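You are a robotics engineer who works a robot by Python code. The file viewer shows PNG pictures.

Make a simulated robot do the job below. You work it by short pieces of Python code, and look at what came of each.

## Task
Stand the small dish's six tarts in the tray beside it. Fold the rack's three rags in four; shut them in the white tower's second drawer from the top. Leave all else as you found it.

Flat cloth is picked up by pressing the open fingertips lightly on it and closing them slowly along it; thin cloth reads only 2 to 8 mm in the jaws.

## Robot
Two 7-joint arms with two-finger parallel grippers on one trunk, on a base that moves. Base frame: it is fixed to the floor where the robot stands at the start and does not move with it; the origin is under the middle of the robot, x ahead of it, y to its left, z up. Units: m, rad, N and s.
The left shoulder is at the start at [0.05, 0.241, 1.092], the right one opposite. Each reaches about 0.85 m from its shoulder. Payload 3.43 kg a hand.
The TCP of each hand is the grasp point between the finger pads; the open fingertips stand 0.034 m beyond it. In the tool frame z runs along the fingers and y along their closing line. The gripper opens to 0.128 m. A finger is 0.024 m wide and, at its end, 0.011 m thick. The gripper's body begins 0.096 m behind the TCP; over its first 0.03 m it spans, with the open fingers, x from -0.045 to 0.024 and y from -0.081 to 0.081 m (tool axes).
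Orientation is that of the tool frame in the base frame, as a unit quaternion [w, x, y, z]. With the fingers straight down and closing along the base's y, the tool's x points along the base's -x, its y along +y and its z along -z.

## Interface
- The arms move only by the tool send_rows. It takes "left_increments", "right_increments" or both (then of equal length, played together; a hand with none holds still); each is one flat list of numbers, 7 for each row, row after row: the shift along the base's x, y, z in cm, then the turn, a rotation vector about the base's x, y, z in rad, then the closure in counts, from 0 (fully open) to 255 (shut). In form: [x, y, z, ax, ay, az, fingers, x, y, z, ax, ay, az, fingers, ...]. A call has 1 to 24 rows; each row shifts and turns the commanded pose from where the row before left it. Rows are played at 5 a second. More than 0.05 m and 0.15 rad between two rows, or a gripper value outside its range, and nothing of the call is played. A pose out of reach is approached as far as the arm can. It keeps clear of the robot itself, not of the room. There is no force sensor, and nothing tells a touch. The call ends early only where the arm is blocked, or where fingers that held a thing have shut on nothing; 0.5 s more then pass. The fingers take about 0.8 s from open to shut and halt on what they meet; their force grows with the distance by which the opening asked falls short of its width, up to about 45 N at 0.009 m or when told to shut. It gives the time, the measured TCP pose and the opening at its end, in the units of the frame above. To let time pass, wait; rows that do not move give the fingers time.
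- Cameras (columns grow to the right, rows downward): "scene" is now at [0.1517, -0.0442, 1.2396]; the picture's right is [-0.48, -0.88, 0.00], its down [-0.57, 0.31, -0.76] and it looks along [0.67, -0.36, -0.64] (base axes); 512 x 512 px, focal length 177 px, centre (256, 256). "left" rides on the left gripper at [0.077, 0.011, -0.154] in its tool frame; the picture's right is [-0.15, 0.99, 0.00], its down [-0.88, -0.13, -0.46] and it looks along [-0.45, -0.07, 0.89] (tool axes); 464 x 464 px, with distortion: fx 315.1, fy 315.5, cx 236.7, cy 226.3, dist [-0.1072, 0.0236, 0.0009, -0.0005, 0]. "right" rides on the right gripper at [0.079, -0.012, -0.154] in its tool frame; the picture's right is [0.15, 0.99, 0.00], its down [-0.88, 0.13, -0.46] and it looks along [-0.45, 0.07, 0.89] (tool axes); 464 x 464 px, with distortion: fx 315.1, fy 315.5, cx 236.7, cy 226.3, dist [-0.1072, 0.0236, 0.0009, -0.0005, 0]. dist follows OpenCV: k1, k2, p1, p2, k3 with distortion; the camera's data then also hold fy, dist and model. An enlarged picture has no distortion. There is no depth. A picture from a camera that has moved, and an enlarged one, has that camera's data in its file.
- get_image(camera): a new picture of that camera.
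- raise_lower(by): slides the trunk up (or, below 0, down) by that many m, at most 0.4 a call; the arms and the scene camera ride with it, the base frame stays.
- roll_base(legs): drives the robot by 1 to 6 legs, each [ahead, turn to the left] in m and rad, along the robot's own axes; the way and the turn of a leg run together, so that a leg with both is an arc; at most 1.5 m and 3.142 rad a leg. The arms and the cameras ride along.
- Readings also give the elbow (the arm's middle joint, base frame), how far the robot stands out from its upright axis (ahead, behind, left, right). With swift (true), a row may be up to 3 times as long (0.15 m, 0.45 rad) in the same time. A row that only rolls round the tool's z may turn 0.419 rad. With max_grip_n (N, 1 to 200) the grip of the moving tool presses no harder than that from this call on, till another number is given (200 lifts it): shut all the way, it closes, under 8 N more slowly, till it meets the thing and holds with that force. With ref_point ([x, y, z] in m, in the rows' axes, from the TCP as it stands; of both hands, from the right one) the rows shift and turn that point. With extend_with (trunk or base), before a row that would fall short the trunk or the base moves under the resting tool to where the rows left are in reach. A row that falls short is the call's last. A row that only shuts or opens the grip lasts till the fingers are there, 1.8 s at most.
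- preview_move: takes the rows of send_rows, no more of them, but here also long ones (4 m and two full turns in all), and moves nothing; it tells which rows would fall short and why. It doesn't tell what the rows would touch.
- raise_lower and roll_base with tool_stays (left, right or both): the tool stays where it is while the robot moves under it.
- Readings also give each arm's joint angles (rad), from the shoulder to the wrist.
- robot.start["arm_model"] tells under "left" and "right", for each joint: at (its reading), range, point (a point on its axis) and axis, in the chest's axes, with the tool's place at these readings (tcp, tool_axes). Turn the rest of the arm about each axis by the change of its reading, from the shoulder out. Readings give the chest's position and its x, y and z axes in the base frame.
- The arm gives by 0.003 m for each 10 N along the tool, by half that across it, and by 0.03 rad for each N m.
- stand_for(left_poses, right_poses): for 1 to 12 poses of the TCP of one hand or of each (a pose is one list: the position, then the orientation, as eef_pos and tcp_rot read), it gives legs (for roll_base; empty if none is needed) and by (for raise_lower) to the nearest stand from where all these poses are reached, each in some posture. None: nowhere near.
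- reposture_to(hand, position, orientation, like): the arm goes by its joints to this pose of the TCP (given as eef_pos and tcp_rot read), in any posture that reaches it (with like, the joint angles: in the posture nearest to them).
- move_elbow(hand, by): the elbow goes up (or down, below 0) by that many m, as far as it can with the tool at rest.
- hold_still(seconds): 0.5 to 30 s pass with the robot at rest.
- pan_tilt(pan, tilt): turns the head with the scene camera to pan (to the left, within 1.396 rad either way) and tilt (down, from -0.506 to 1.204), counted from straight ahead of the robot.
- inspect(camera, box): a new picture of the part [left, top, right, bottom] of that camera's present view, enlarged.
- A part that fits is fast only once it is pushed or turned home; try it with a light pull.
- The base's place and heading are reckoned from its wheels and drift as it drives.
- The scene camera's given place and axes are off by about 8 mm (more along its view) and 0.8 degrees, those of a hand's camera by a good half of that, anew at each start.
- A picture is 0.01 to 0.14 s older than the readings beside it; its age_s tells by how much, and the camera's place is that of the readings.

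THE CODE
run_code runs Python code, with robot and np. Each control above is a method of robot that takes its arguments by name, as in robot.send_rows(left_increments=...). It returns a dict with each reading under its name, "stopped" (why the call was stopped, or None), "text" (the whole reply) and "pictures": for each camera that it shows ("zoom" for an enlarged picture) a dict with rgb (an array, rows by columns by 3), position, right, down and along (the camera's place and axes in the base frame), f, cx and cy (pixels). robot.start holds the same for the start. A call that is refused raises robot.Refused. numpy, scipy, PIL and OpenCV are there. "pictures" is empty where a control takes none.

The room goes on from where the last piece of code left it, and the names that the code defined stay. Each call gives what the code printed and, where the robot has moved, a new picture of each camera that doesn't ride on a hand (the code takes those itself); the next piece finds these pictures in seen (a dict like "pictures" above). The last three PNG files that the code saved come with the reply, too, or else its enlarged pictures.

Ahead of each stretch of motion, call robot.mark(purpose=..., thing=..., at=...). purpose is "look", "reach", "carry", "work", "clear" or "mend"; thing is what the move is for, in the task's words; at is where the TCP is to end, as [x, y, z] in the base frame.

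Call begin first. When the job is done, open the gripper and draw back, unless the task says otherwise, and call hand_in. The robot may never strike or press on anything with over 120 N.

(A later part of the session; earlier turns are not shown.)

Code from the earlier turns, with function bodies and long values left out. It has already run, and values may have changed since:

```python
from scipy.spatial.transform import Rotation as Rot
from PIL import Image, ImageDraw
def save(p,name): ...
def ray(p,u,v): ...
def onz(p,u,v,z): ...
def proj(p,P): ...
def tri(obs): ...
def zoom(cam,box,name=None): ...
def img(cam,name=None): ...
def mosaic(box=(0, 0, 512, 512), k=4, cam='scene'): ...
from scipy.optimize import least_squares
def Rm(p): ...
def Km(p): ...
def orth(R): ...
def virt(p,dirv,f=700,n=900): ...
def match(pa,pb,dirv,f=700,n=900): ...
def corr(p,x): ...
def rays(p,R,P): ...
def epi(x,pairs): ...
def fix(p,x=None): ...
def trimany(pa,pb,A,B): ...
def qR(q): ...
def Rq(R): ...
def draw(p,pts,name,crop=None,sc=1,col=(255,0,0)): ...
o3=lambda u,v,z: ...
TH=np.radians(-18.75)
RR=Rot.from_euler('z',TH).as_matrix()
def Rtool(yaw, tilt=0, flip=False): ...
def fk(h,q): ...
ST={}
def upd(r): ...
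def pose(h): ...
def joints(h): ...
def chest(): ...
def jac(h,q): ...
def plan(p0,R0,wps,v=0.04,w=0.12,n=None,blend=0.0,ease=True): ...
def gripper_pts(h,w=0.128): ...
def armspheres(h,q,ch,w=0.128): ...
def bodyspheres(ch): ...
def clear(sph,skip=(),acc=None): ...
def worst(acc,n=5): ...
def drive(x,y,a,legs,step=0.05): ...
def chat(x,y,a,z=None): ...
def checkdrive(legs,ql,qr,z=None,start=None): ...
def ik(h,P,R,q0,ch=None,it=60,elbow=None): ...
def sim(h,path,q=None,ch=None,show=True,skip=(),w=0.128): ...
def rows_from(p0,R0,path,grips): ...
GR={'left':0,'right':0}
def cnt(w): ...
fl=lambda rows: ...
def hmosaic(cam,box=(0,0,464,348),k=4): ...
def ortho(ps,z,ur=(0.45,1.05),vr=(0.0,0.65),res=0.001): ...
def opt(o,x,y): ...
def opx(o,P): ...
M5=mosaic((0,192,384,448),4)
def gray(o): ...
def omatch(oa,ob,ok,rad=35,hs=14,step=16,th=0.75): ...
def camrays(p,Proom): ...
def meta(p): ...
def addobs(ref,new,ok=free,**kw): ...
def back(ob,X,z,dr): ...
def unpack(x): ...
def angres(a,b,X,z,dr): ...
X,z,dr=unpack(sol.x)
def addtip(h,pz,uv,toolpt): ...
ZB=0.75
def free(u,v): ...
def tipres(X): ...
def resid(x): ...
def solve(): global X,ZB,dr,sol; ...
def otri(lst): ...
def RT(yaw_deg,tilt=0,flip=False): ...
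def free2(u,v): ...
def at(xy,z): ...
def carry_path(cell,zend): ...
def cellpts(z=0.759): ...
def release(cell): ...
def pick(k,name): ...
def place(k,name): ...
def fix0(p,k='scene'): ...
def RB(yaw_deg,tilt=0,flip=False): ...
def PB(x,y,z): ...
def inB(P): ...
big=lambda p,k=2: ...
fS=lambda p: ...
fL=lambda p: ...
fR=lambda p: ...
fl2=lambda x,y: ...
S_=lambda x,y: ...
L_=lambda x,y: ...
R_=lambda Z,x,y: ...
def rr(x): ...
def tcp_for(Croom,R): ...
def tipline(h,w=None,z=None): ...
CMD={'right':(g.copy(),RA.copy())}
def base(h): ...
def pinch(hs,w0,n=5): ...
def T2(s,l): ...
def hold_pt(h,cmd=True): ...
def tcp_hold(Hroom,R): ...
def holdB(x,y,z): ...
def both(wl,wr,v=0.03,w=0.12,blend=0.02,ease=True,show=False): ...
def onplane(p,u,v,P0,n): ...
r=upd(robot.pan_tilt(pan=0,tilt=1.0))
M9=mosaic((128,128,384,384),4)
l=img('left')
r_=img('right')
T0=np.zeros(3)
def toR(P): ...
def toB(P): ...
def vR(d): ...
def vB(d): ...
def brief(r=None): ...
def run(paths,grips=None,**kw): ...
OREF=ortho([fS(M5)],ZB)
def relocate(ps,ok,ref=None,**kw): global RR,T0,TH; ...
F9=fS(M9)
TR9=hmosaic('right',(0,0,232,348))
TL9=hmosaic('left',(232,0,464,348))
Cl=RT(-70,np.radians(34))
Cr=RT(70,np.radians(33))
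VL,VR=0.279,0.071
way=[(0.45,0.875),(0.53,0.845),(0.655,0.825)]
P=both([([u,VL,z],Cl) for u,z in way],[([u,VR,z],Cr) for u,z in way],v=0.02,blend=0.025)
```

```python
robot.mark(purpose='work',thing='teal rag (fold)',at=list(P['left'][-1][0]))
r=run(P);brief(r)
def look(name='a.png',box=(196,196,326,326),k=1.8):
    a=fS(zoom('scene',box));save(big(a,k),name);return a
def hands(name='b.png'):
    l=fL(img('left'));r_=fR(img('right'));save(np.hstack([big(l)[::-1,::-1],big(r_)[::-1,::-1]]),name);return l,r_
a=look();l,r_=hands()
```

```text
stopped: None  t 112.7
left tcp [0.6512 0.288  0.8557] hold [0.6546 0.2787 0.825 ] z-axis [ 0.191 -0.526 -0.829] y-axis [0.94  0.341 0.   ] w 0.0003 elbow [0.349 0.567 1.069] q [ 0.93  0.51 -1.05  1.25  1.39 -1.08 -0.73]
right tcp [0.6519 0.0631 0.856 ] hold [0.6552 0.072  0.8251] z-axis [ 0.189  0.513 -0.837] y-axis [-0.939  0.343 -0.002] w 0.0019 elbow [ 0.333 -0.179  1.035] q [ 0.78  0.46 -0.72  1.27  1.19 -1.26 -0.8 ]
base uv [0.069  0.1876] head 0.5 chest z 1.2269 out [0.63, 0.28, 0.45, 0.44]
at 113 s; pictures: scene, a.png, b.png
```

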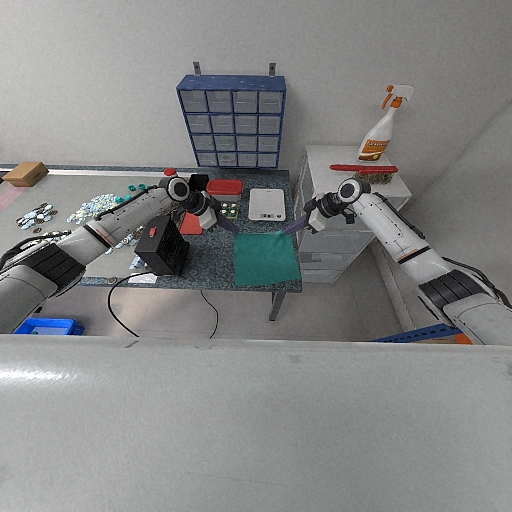

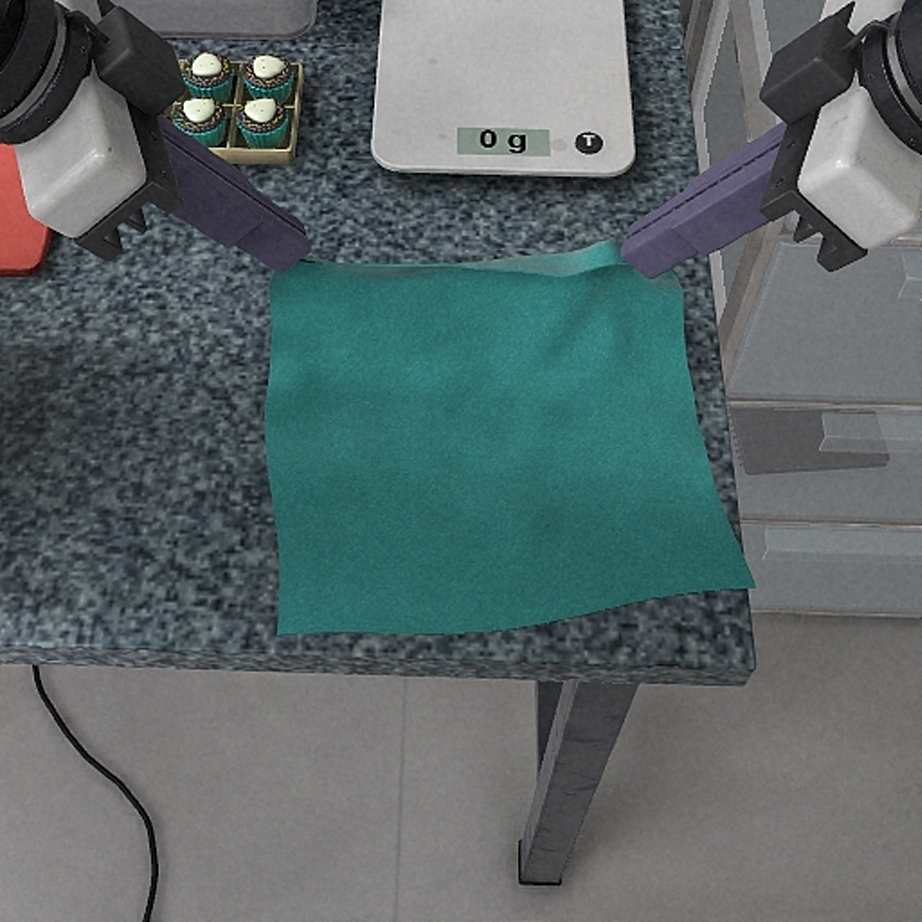

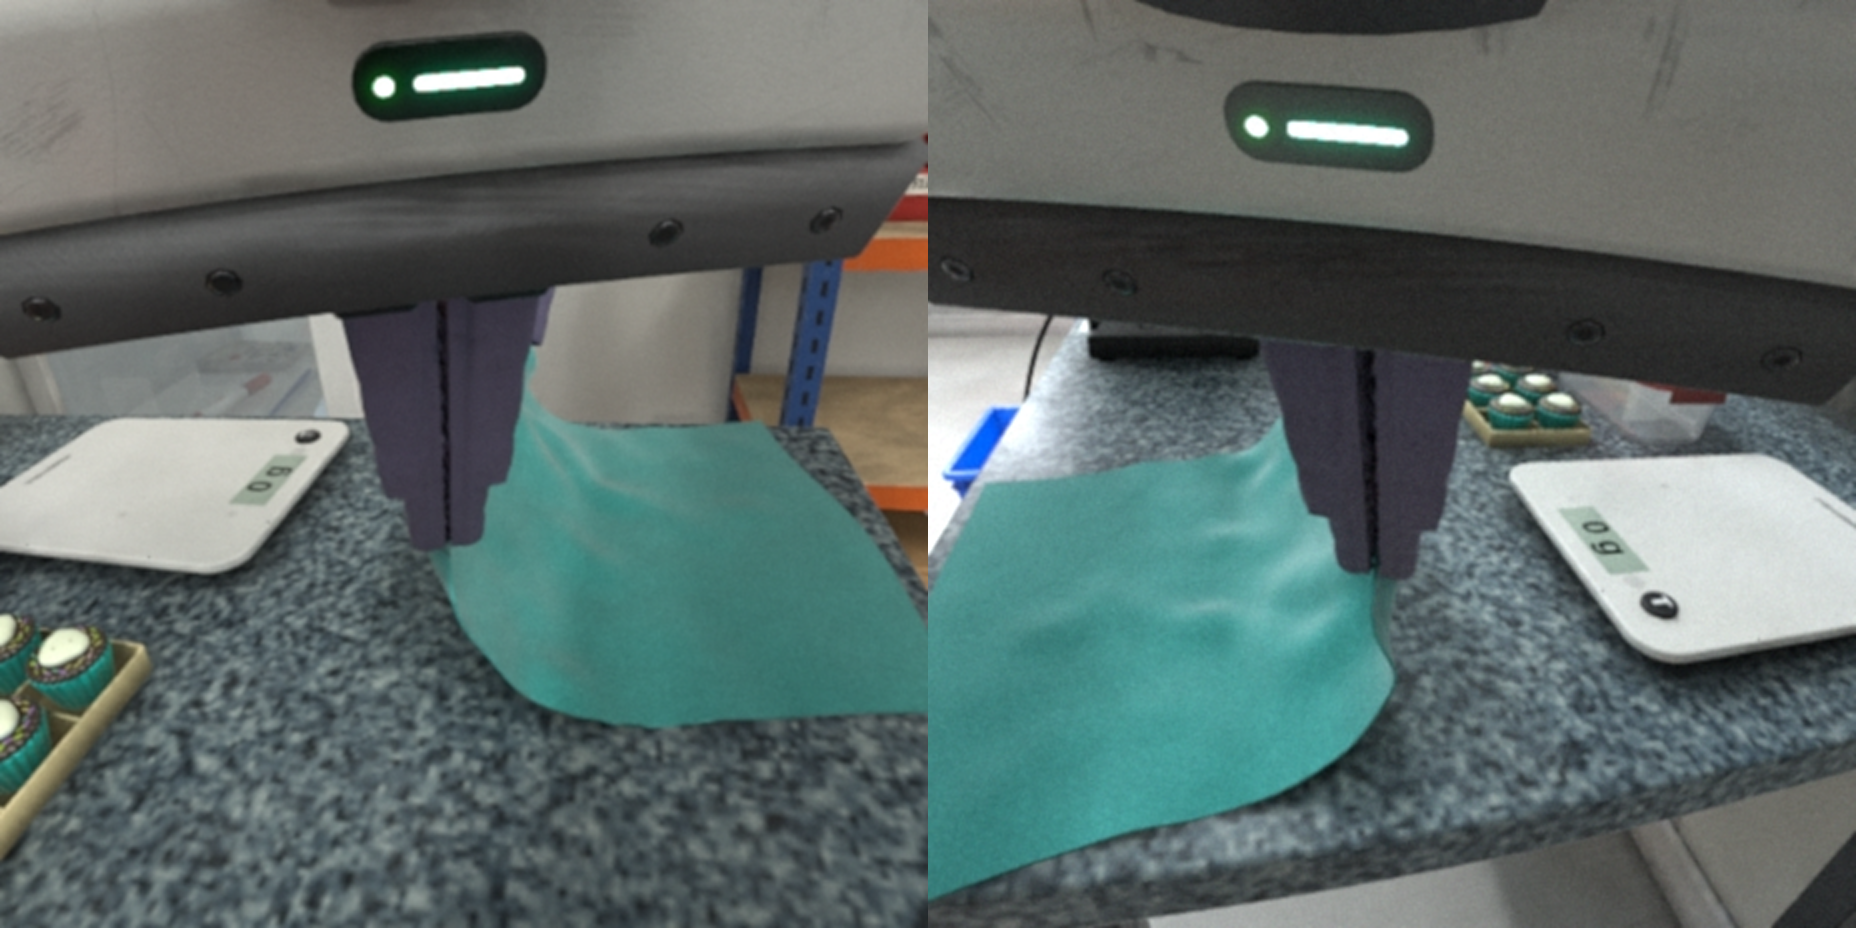

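```python
def grid(o,name=None,step=0.02,pts=(),sc=1):
    im=Image.fromarray(o['rgb']);d=ImageDraw.Draw(im);H,W=o['rgb'].shape[:2]
    for u in np.arange(np.ceil(o['ur'][0]/step),o['ur'][1]/step)*step:
        y=opx(o,[u,0])[1];d.line([0,y,10,y],fill=(255,255,0));d.text((12,y-5),f'{u:.2f}',fill=(255,255,0))
        for v in np.arange(np.ceil(o['vr'][0]/step),o['vr'][1]/step)*step:
            x=opx(o,[u,v])[0];d.point([(x,y),(x+1,y),(x,y+1),(x+1,y+1)],fill=(255,255,0))
    for v in np.arange(np.ceil(o['vr'][0]/step),o['vr'][1]/step)*step:
        x=opx(o,[0,v])[0];d.line([x,0,x,10],fill=(255,255,0));d.text((x-12,12),f'{v:.2f}',fill=(255,255,0))
    for P in pts:
        x,y=opx(o,P);d.ellipse([x-3,y-3,x+3,y+3],fill=(255,0,0))
    if name: im.save(name)
    return np.array(im)
print('BL',toR(onz(a,278/1.8,634/1.8,ZB+0.002)),'BR',toR(onz(a,756/1.8,588/1.8,ZB+0.002)))
grid(ortho(a,ZB+0.002,(0.43,0.75),(0.0,0.36),0.0004),'a.png')
zl=zoom('left',[190,150,280,240]);zr=zoom('right',[200,140,290,230]);zs1=zoom('scene',[222,220,252,250]);zs2=zoom('scene',[275,220,305,250])
save(np.vstack([np.hstack([zl['rgb'][::-1,::-1],zr['rgb'][::-1,::-1]]),np.hstack([zs1['rgb'][:464,:464],zs2['rgb'][:464,:464]])]),'b.png')
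```

```text
BL [0.4652 0.2663 0.7494] BR [0.4982 0.0174 0.7494]
at 113 s; pictures: a.png, b.png
```

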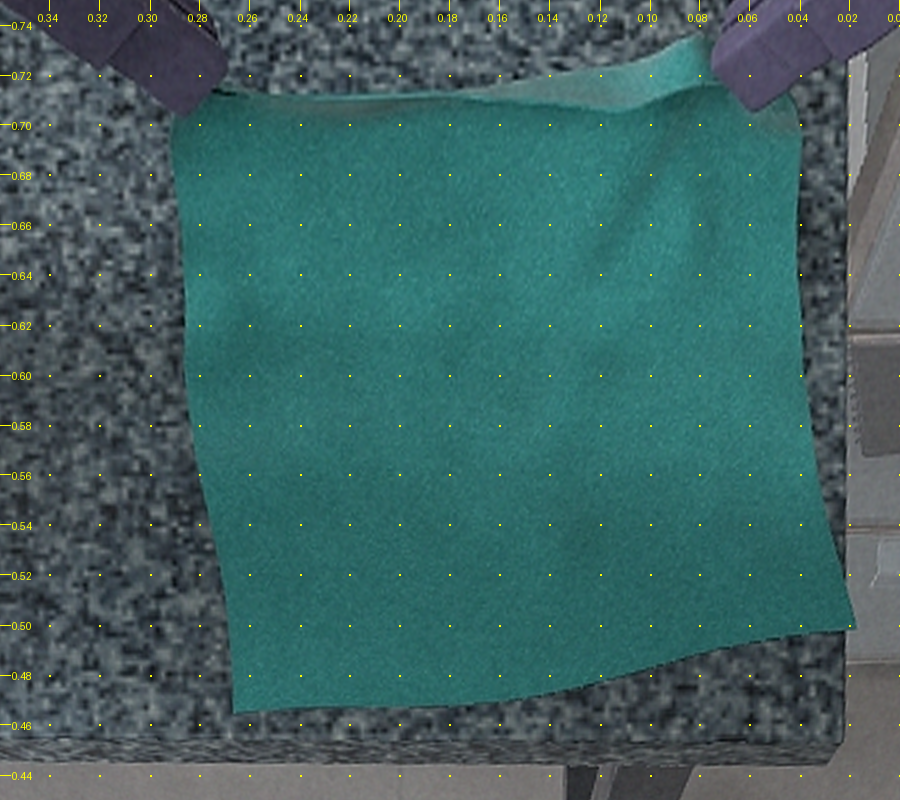

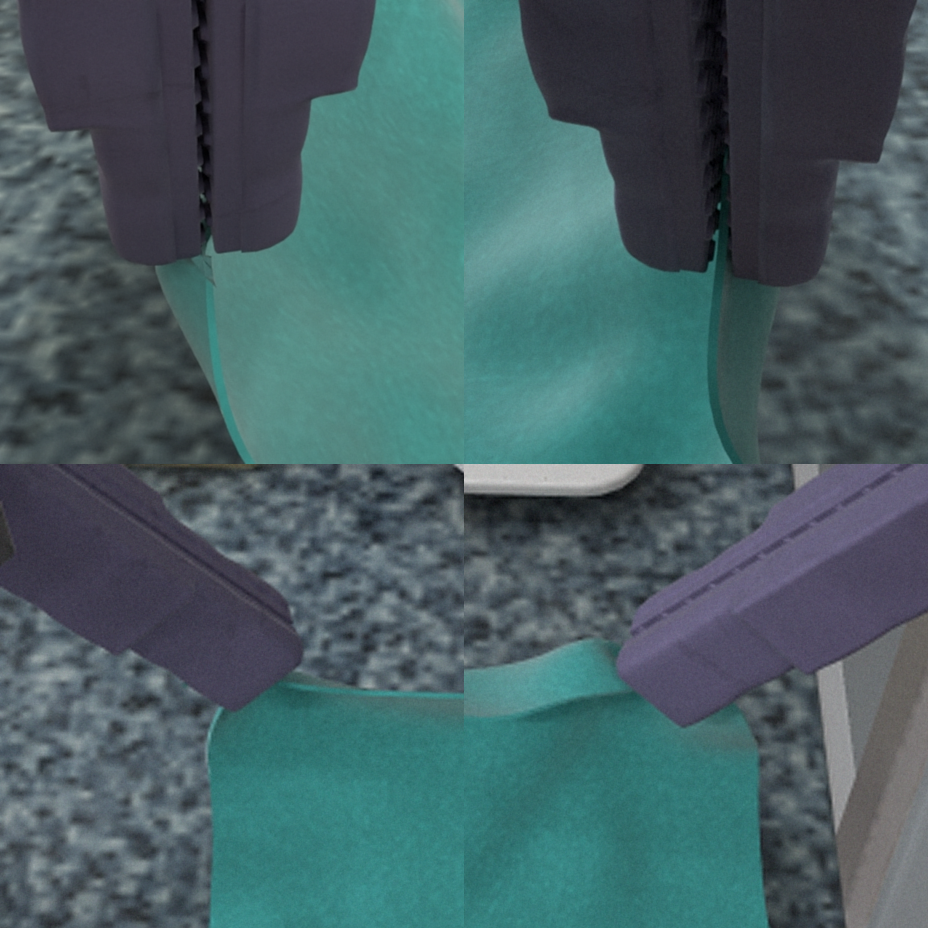

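```python
Cl=RT(-66,np.radians(26));Cr=RT(70,np.radians(33))
P=both([([0.712,0.303,0.812],Cl)],[([0.684,0.093,0.806],Cr)],v=0.014)
robot.mark(purpose='work',thing='teal rag (fold)',at=list(P['left'][-1][0]))
r=run(P)
a=look();grid(ortho(a,ZB+0.002,(0.43,0.79),(0.0,0.36),0.0004),'a.png');print(ST['left_width'],ST['right_width'])
```

```text
rows 6 span 0.2082 0.2119
left err 0.0 q [ 1.09  0.31 -1.09  0.83  1.35 -1.15 -0.82] elb [0.389 0.509 1.095] [('heater', 'l.cam', 0.032), ('bench', 'l.finger', 0.062), ('heater', 'l.wrist', 0.088), ('scale', 'l.finger', 0.091), ('heater', 'l.fore', 0.095)]
right err 0.0 q [ 0.85  0.34 -0.75  1.04  1.17 -1.21 -0.89] elb [ 0.355 -0.142  1.041] [('bench', 'r.finger', 0.056), ('tower', 'r.body', 0.09), ('scale', 'r.finger', 0.093), ('tower', 'r.wrist', 0.142), ('tower', 'r.finger', 0.15)]
0.0003 0.0019
at 114 s; pictures: scene, a.png
```

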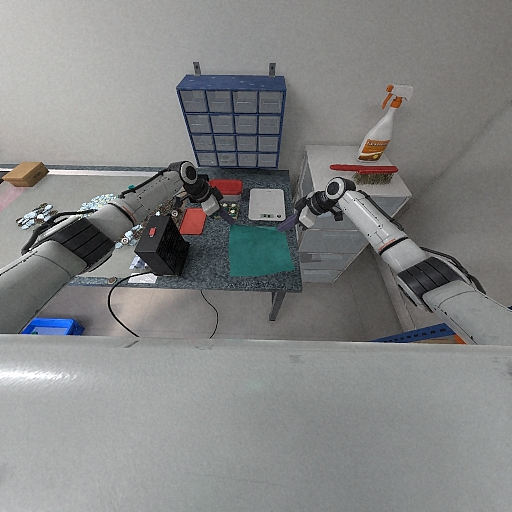

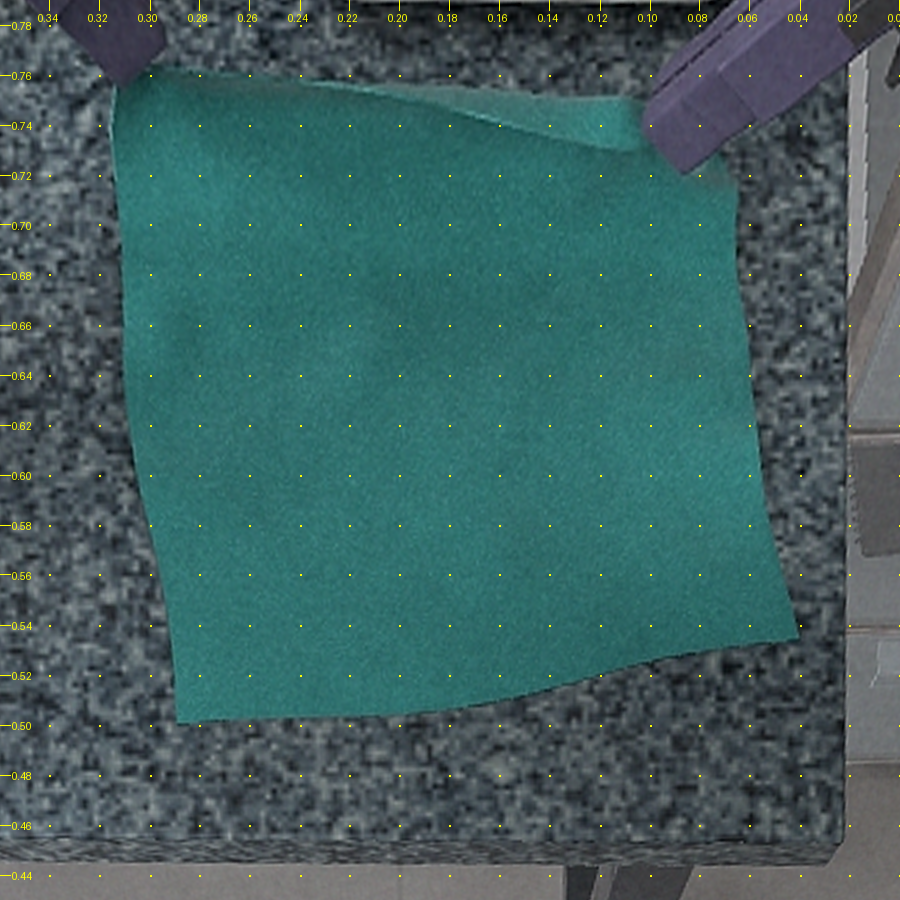

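```python
tl=np.radians(26);tr=np.radians(33)
P=both([([0.66,0.298,0.845],RT(-66,tl)),([0.61,0.293,0.846],RT(-67,tl)),([0.545,0.285,0.803],RT(-70,tl)),([0.511,0.281,0.763],RT(-72,tl))],
       [([0.668,0.090,0.824],RT(74,tr)),([0.637,0.086,0.824],RT(80,tr)),([0.585,0.080,0.792],RT(87,tr)),([0.560,0.076,0.763],RT(92,tr))],v=0.018,blend=0.015)
robot.mark(purpose='work',thing='teal rag (first fold)',at=list(P['left'][-1][0]))
r=run(P)
a=look();grid(ortho(a,ZB+0.004,(0.43,0.72),(0.0,0.36),0.0004),'a.png');print(ST['left_width'],ST['right_width']);l,r_=hands()
```

```text
rows 15 span 0.2093 0.2115
left err 0.0 q [ 0.74  0.71 -1.2   1.75  1.09 -1.04 -0.36] elb [0.291 0.617 1.049] [('bench', 'l.finger', 0.013), ('heater', 'l.cam', 0.028), ('heater', 'l.fore', 0.077), ('heater', 'l.wrist', 0.081), ('scale', 'l.finger', 0.097)]
right err 0.0 q [ 0.62  0.52 -0.77  1.35  1.3  -1.3  -1.17] elb [ 0.296 -0.196  1.012] [('bench', 'r.finger', 0.013), ('leg', 'r.finger', 0.069), ('tower', 'r.body', 0.093), ('scale', 'r.finger', 0.098), ('bench', 'r.body', 0.118)]
0.0003 0.0019
at 118 s; pictures: scene, a.png, b.png
```

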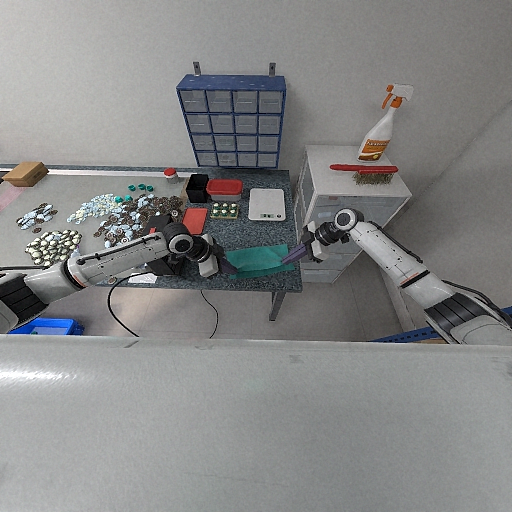

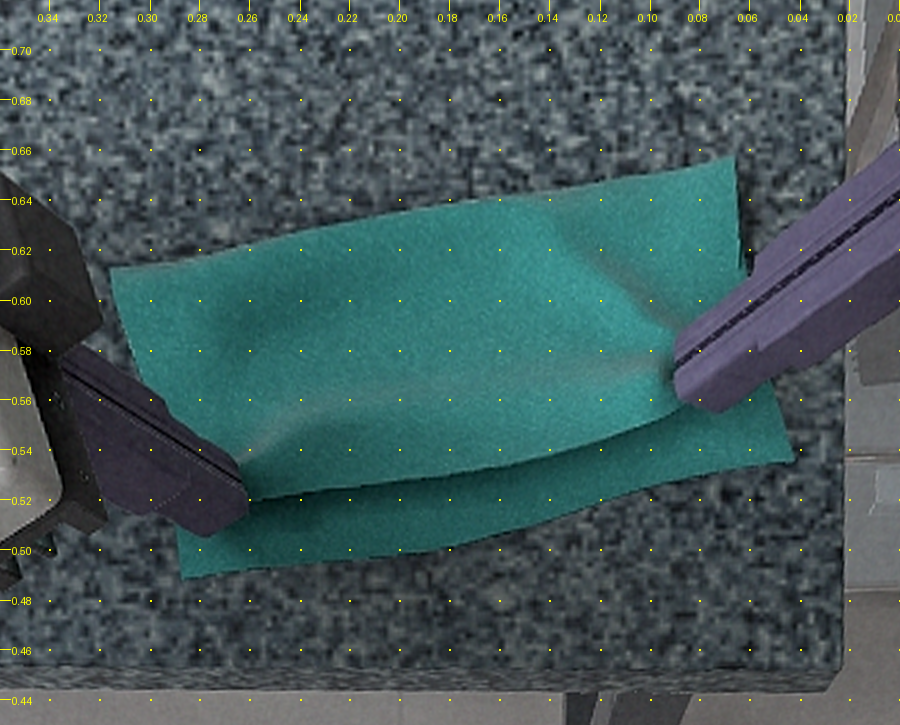

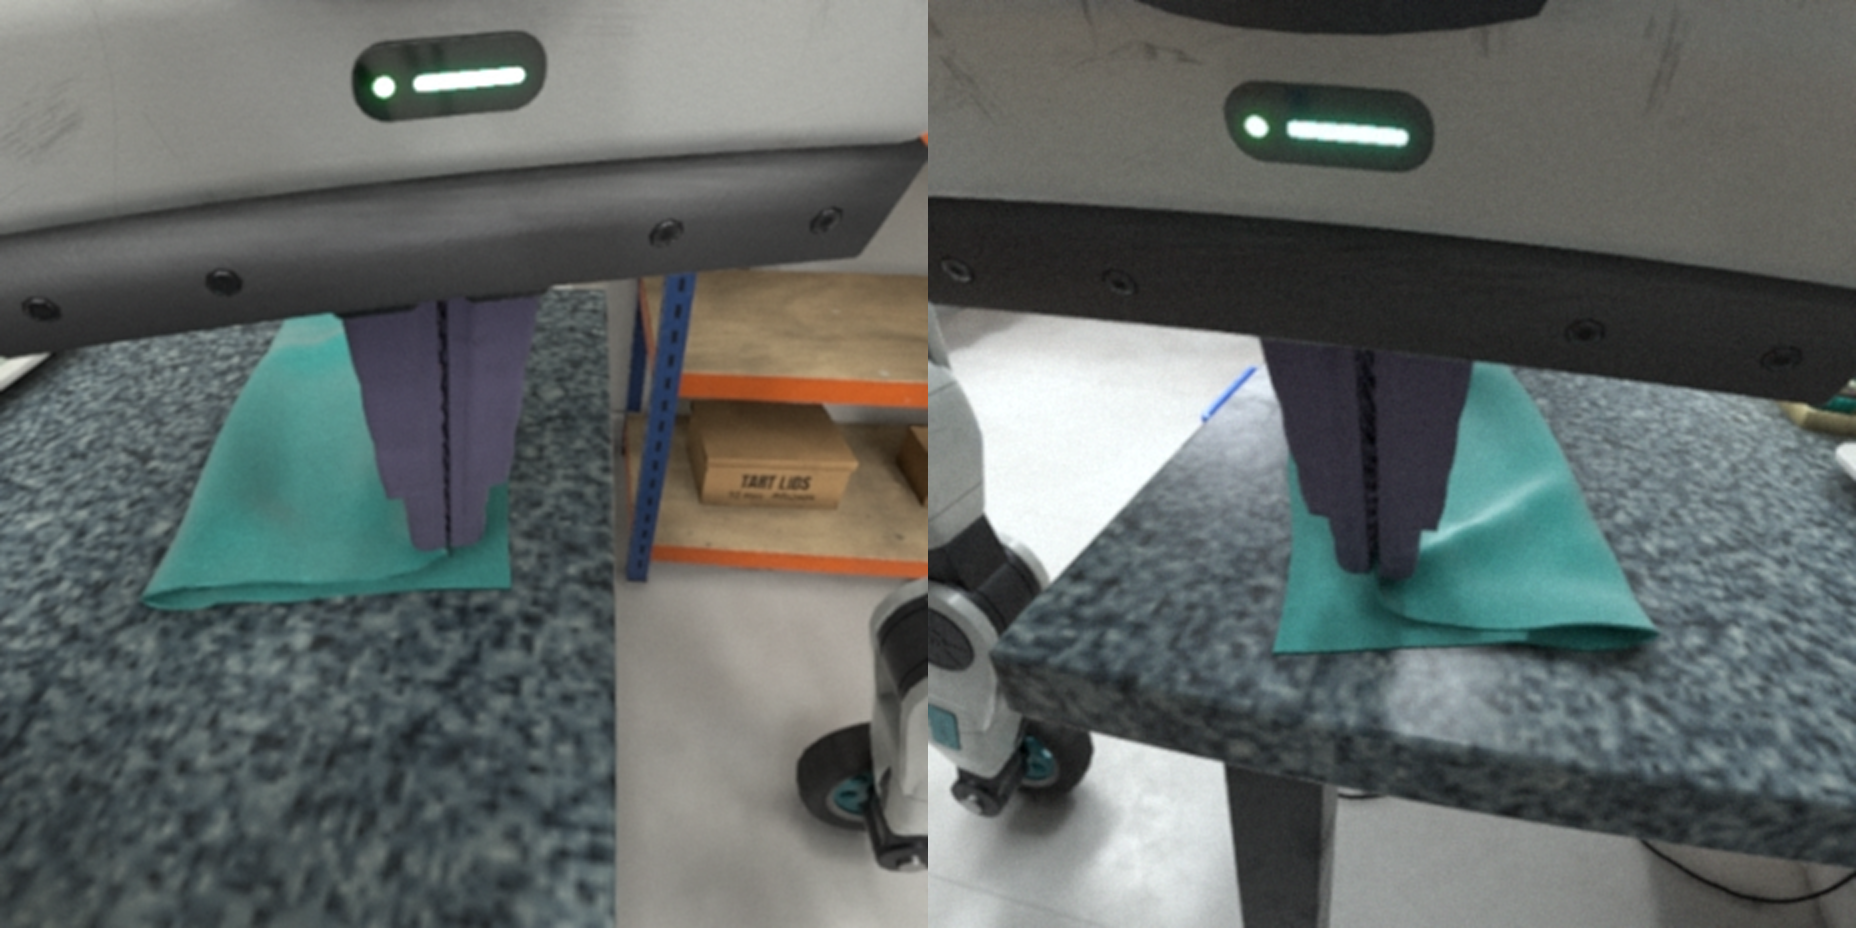

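```python
zl=zoom('left',[180,140,300,260]);zr=zoom('right',[190,120,310,240]);zs1=zoom('scene',[218,250,258,290]);zs2=zoom('scene',[262,240,302,280])
save(big(np.vstack([np.hstack([zl['rgb'][::-1,::-1],zr['rgb'][::-1,::-1]]),np.hstack([zs1['rgb'][:464,:464],zs2['rgb'][:464,:464]])]),1.4),'b.png')
```

```text
at 118 s; pictures: b.png
```

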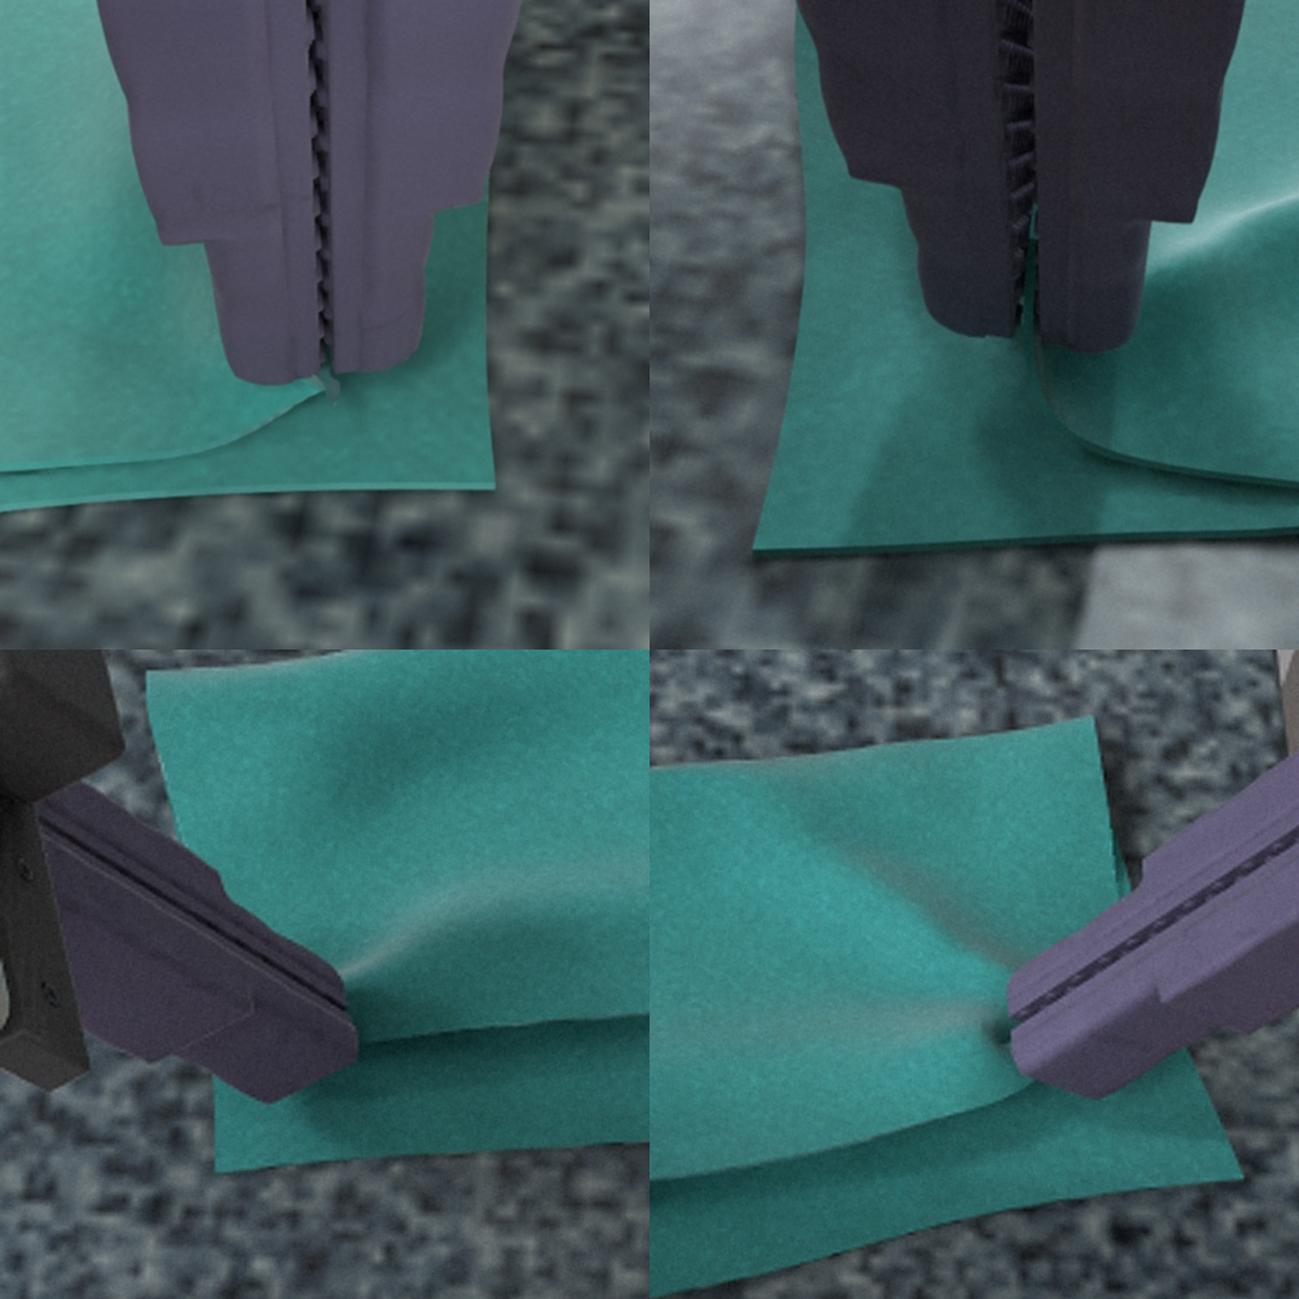

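```python
pl,Rl=base('left');pr,Rr=base('right')
dl=vB([-0.014,0,0.002]);dr_=vB([-0.014,-0.002,0.002])
pL=[(pl+dl*s,Rl) for s in(0.15,0.4,0.7,1.0)];pR=[(pr+dr_*s,Rr) for s in(0.15,0.4,0.7,1.0)]
gs=[cnt(w) for w in(0.014,0.026,0.038,0.045)]
robot.mark(purpose='clear',thing='teal rag',at=list(pl+dl+vB([0,0.02,0.05])))
pL+=plan(*pL[-1],[(pL[-1][0]+vB([0,0.015,0.055]),Rl)],n=3);pR+=plan(*pR[-1],[(pR[-1][0]+vB([0,-0.025,0.055]),Rr)],n=3)
sim('left',pL,show=False,w=0.045)
r=run({'left':pL,'right':pR},{'left':gs,'right':gs})
a=look();grid(ortho(a,ZB+0.004,(0.43,0.72),(0.0,0.36),0.0004),'a.png');l,r_=hands()
```

```text
left err 0.0 q [ 0.82  0.82 -1.18  1.93  1.17 -1.12 -0.28] elb [0.288 0.643 1.078] [('bench', 'l.finger', 0.013), ('heater', 'l.cam', 0.029), ('heater', 'l.fore', 0.079), ('heater', 'l.wrist', 0.081), ('heater', 'l.body', 0.093)]
at 120 s; pictures: scene, a.png, b.png
```

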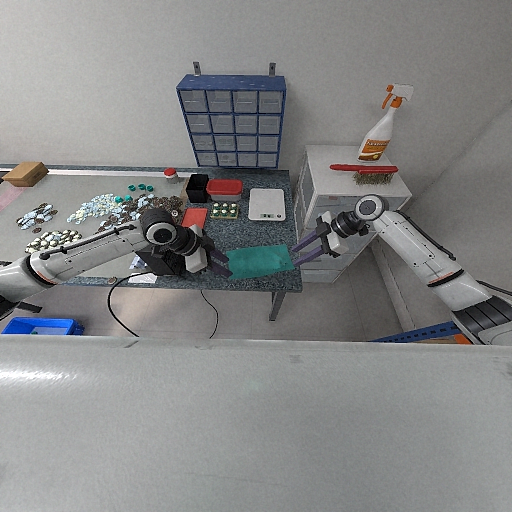

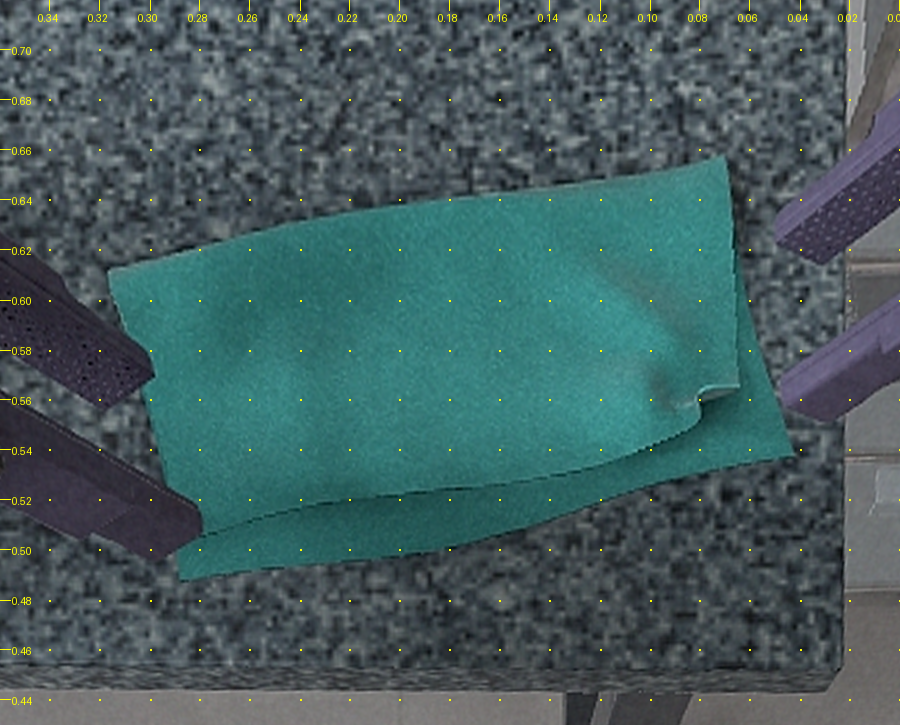

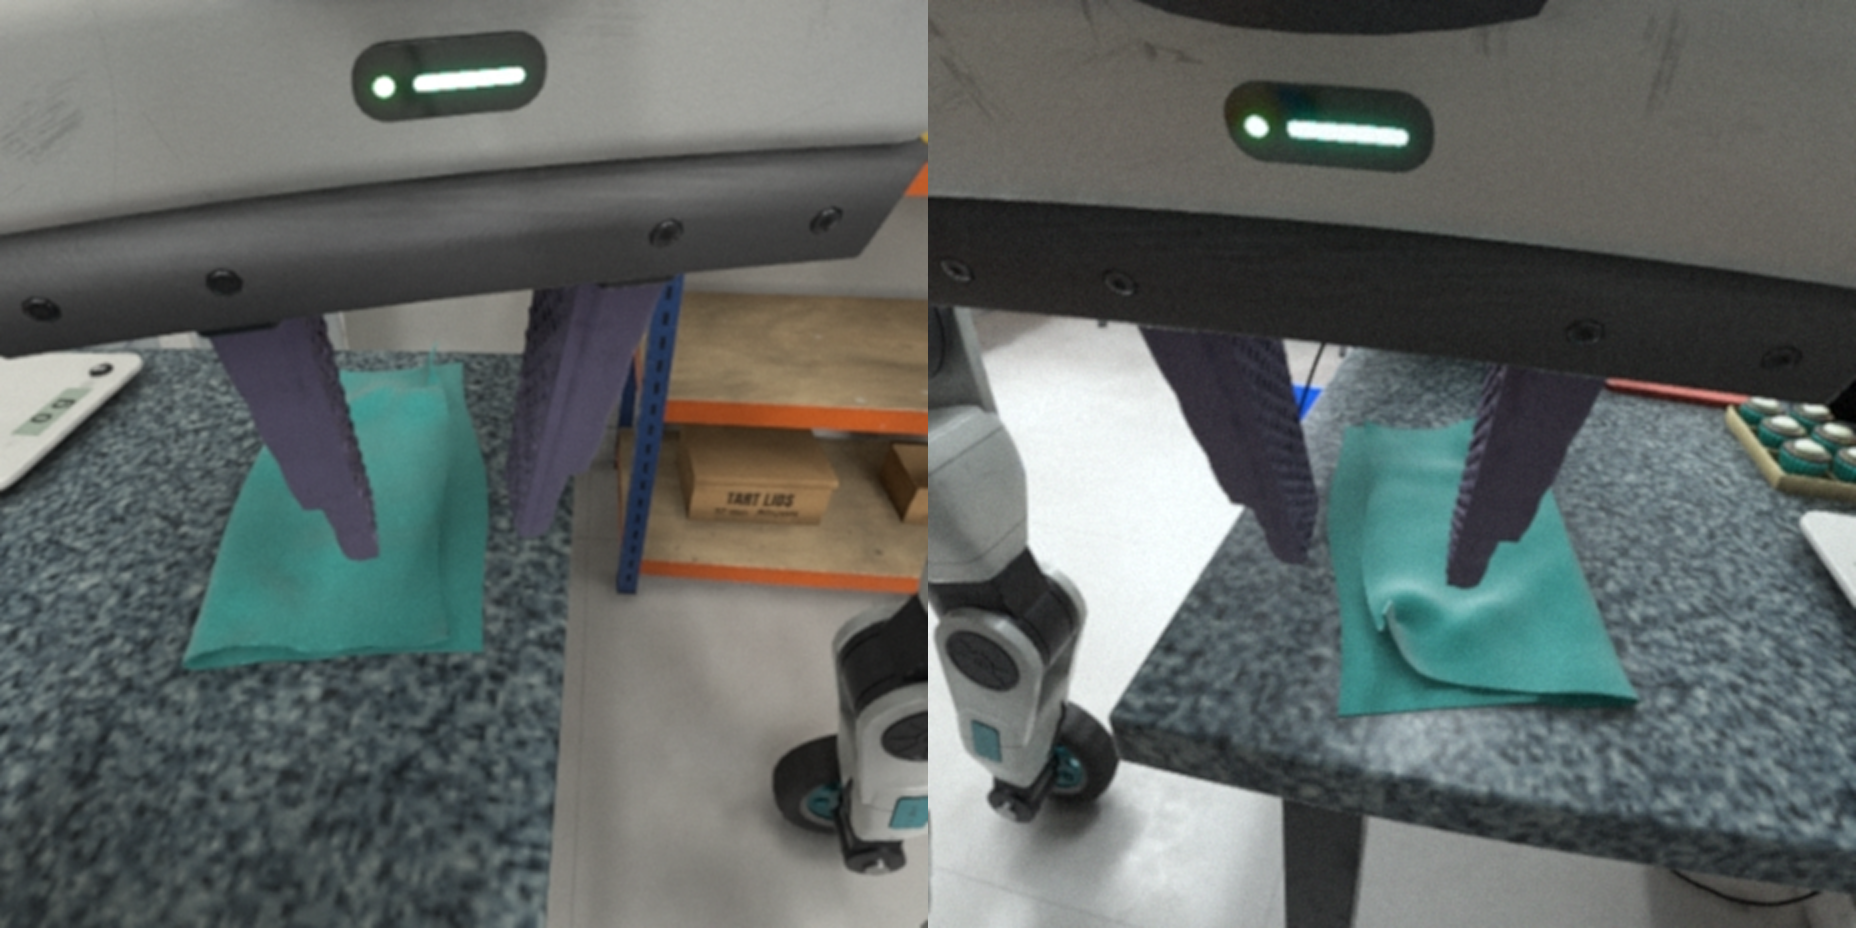

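```python
zr=fR(zoom('right',[195,110,275,190]));zs2=fS(zoom('scene',[272,248,298,274]));zl=fL(zoom('left',[215,255,275,315]));zl2=fL(zoom('left',[205,115,275,185]))
save(big(np.vstack([np.hstack([zl['rgb'][::-1,::-1],zr['rgb'][::-1,::-1]]),np.hstack([zl2['rgb'][::-1,::-1],zs2['rgb'][:464,:464]])]),1.4),'b.png')
```

```text
at 120 s; pictures: b.png
```

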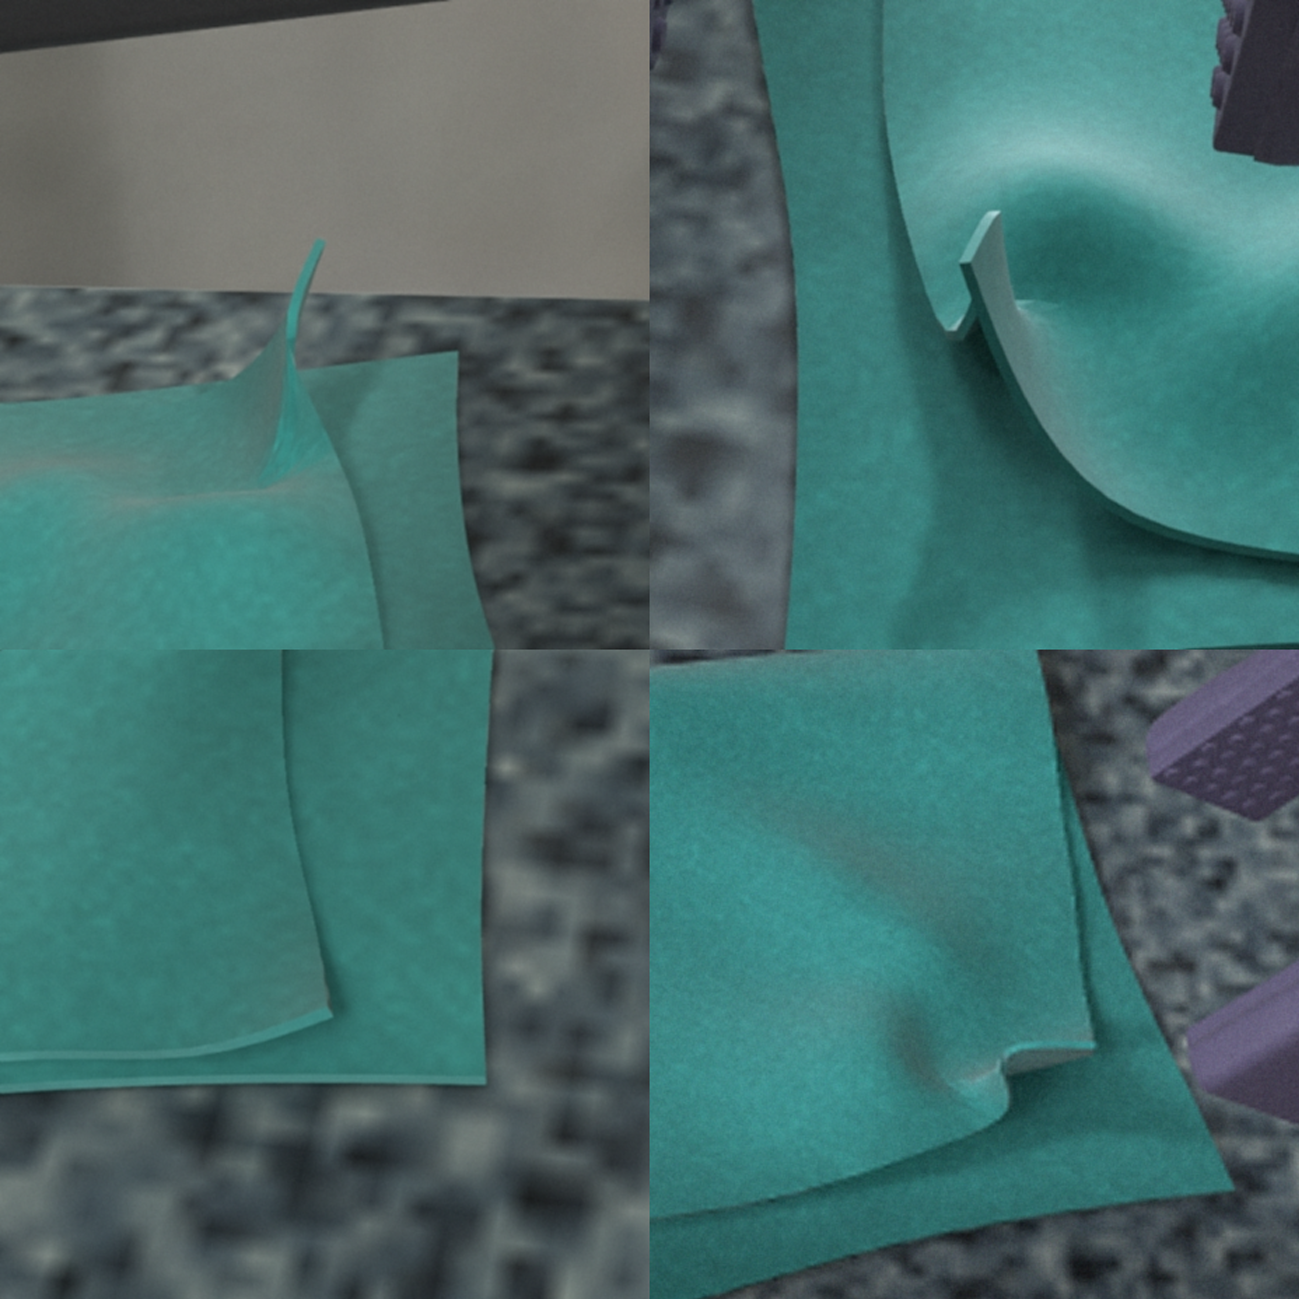

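```python
def q4(x,y,flip): 
    x=x/1.4%464;y=y/1.4%464
    return (464-x,464-y) if flip else (x,y)
for nm,s,r_ in [('corner',(1095,1048),(963,265)),('peak',(1008,1056),(995,212)),('kink',(1005,1110),(950,335)),('lower corner',(1232,1190),None)]:
    if r_: P,e=tri([(zs2,*q4(*s,0)),(zr,*q4(*r_,1))]);print(nm,toR(P),np.round(e,4))
    else: print(nm,toR(onz(zs2,*q4(*s,0),ZB+0.002)))
P,e=tri([(zl,*q4(320,240,1)),(zr,*q4(995,212,1))]);print('peak',toR(P),e)
print('left upper',toR(onz(zl2,*q4(332,1013,1),ZB+0.006)),'left lower',toR(onz(zl2,*q4(485,1080,1),ZB+0.002)))
brief()
```

```text
corner [0.5493 0.0698 0.7789] [0.0004 0.0004]
peak [0.5506 0.0837 0.7738] [0.0006 0.0006]
kink [0.5481 0.0818 0.7583] [0.0001 0.0001]
lower corner [0.5387 0.0423 0.7494]
peak [0.5506 0.0751 0.7815] [0.001112811822865729, 0.0011128118228658484]
left upper [0.5038 0.2864 0.7534] left lower [0.4896 0.2889 0.7494]
left tcp [0.4949 0.3014 0.8516] hold [0.4967 0.2963 0.8198] z-axis [ 0.137 -0.415 -0.899] y-axis [0.951 0.311 0.002] w 0.0454 elbow [0.287 0.643 1.077] q [ 0.81  0.82 -1.18  1.93  1.16 -1.12 -0.28]
right tcp [0.5468 0.0396 0.8509] hold [0.5466 0.0489 0.82  ] z-axis [-0.018  0.543 -0.84 ] y-axis [-0.999 -0.036 -0.002] w 0.0449 elbow [ 0.286 -0.228  1.028] q [ 0.62  0.64 -0.7   1.54  1.36 -1.41 -1.09]
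base uv [0.069  0.1876] head 0.5 chest z 1.2264 out [0.54, 0.28, 0.52, 0.49]
at 120 s; pictures: none, as the robot has not moved
```

```python
Rs=RT(80,np.radians(22))
w_=[[0.548,0.080,0.775],[0.548,0.080,0.7595],[0.535,0.076,0.7590],[0.497,0.060,0.7590]]
path=plan(*base('right'),[(tcp_hold(w_[0],Rs),Rs),(tcp_hold(w_[1],Rs),Rs)],v=0.02,blend=0.005)
path+=plan(*path[-1],[(tcp_hold(w_[2],Rs),Rs),(tcp_hold(w_[3],Rs),Rs)],v=0.011)
path+=plan(*path[-1],[(tcp_hold([0.485,0.03,0.81],Rs),Rs)],v=0.03)
sim('right',path,show=False,w=0.045)
robot.mark(purpose='mend',thing='teal rag (crimped corner)',at=list(path[-1][0]))
r=run({'right':path})
a=look();grid(ortho(a,ZB+0.004,(0.43,0.72),(0.0,0.36),0.0004),'a.png');l,r_=hands()
```

```text
right err 0.0 q [ 0.5   0.78 -0.76  1.91  1.12 -1.4  -0.61] elb [ 0.247 -0.261  1.031] [('bench', 'r.finger', 0.009), ('leg', 'r.finger', 0.065), ('post', 'r.fore', 0.118), ('post', 'r.upper', 0.118), ('shelf', 'r.fore', 0.122)]
at 123 s; pictures: scene, a.png, b.png
```

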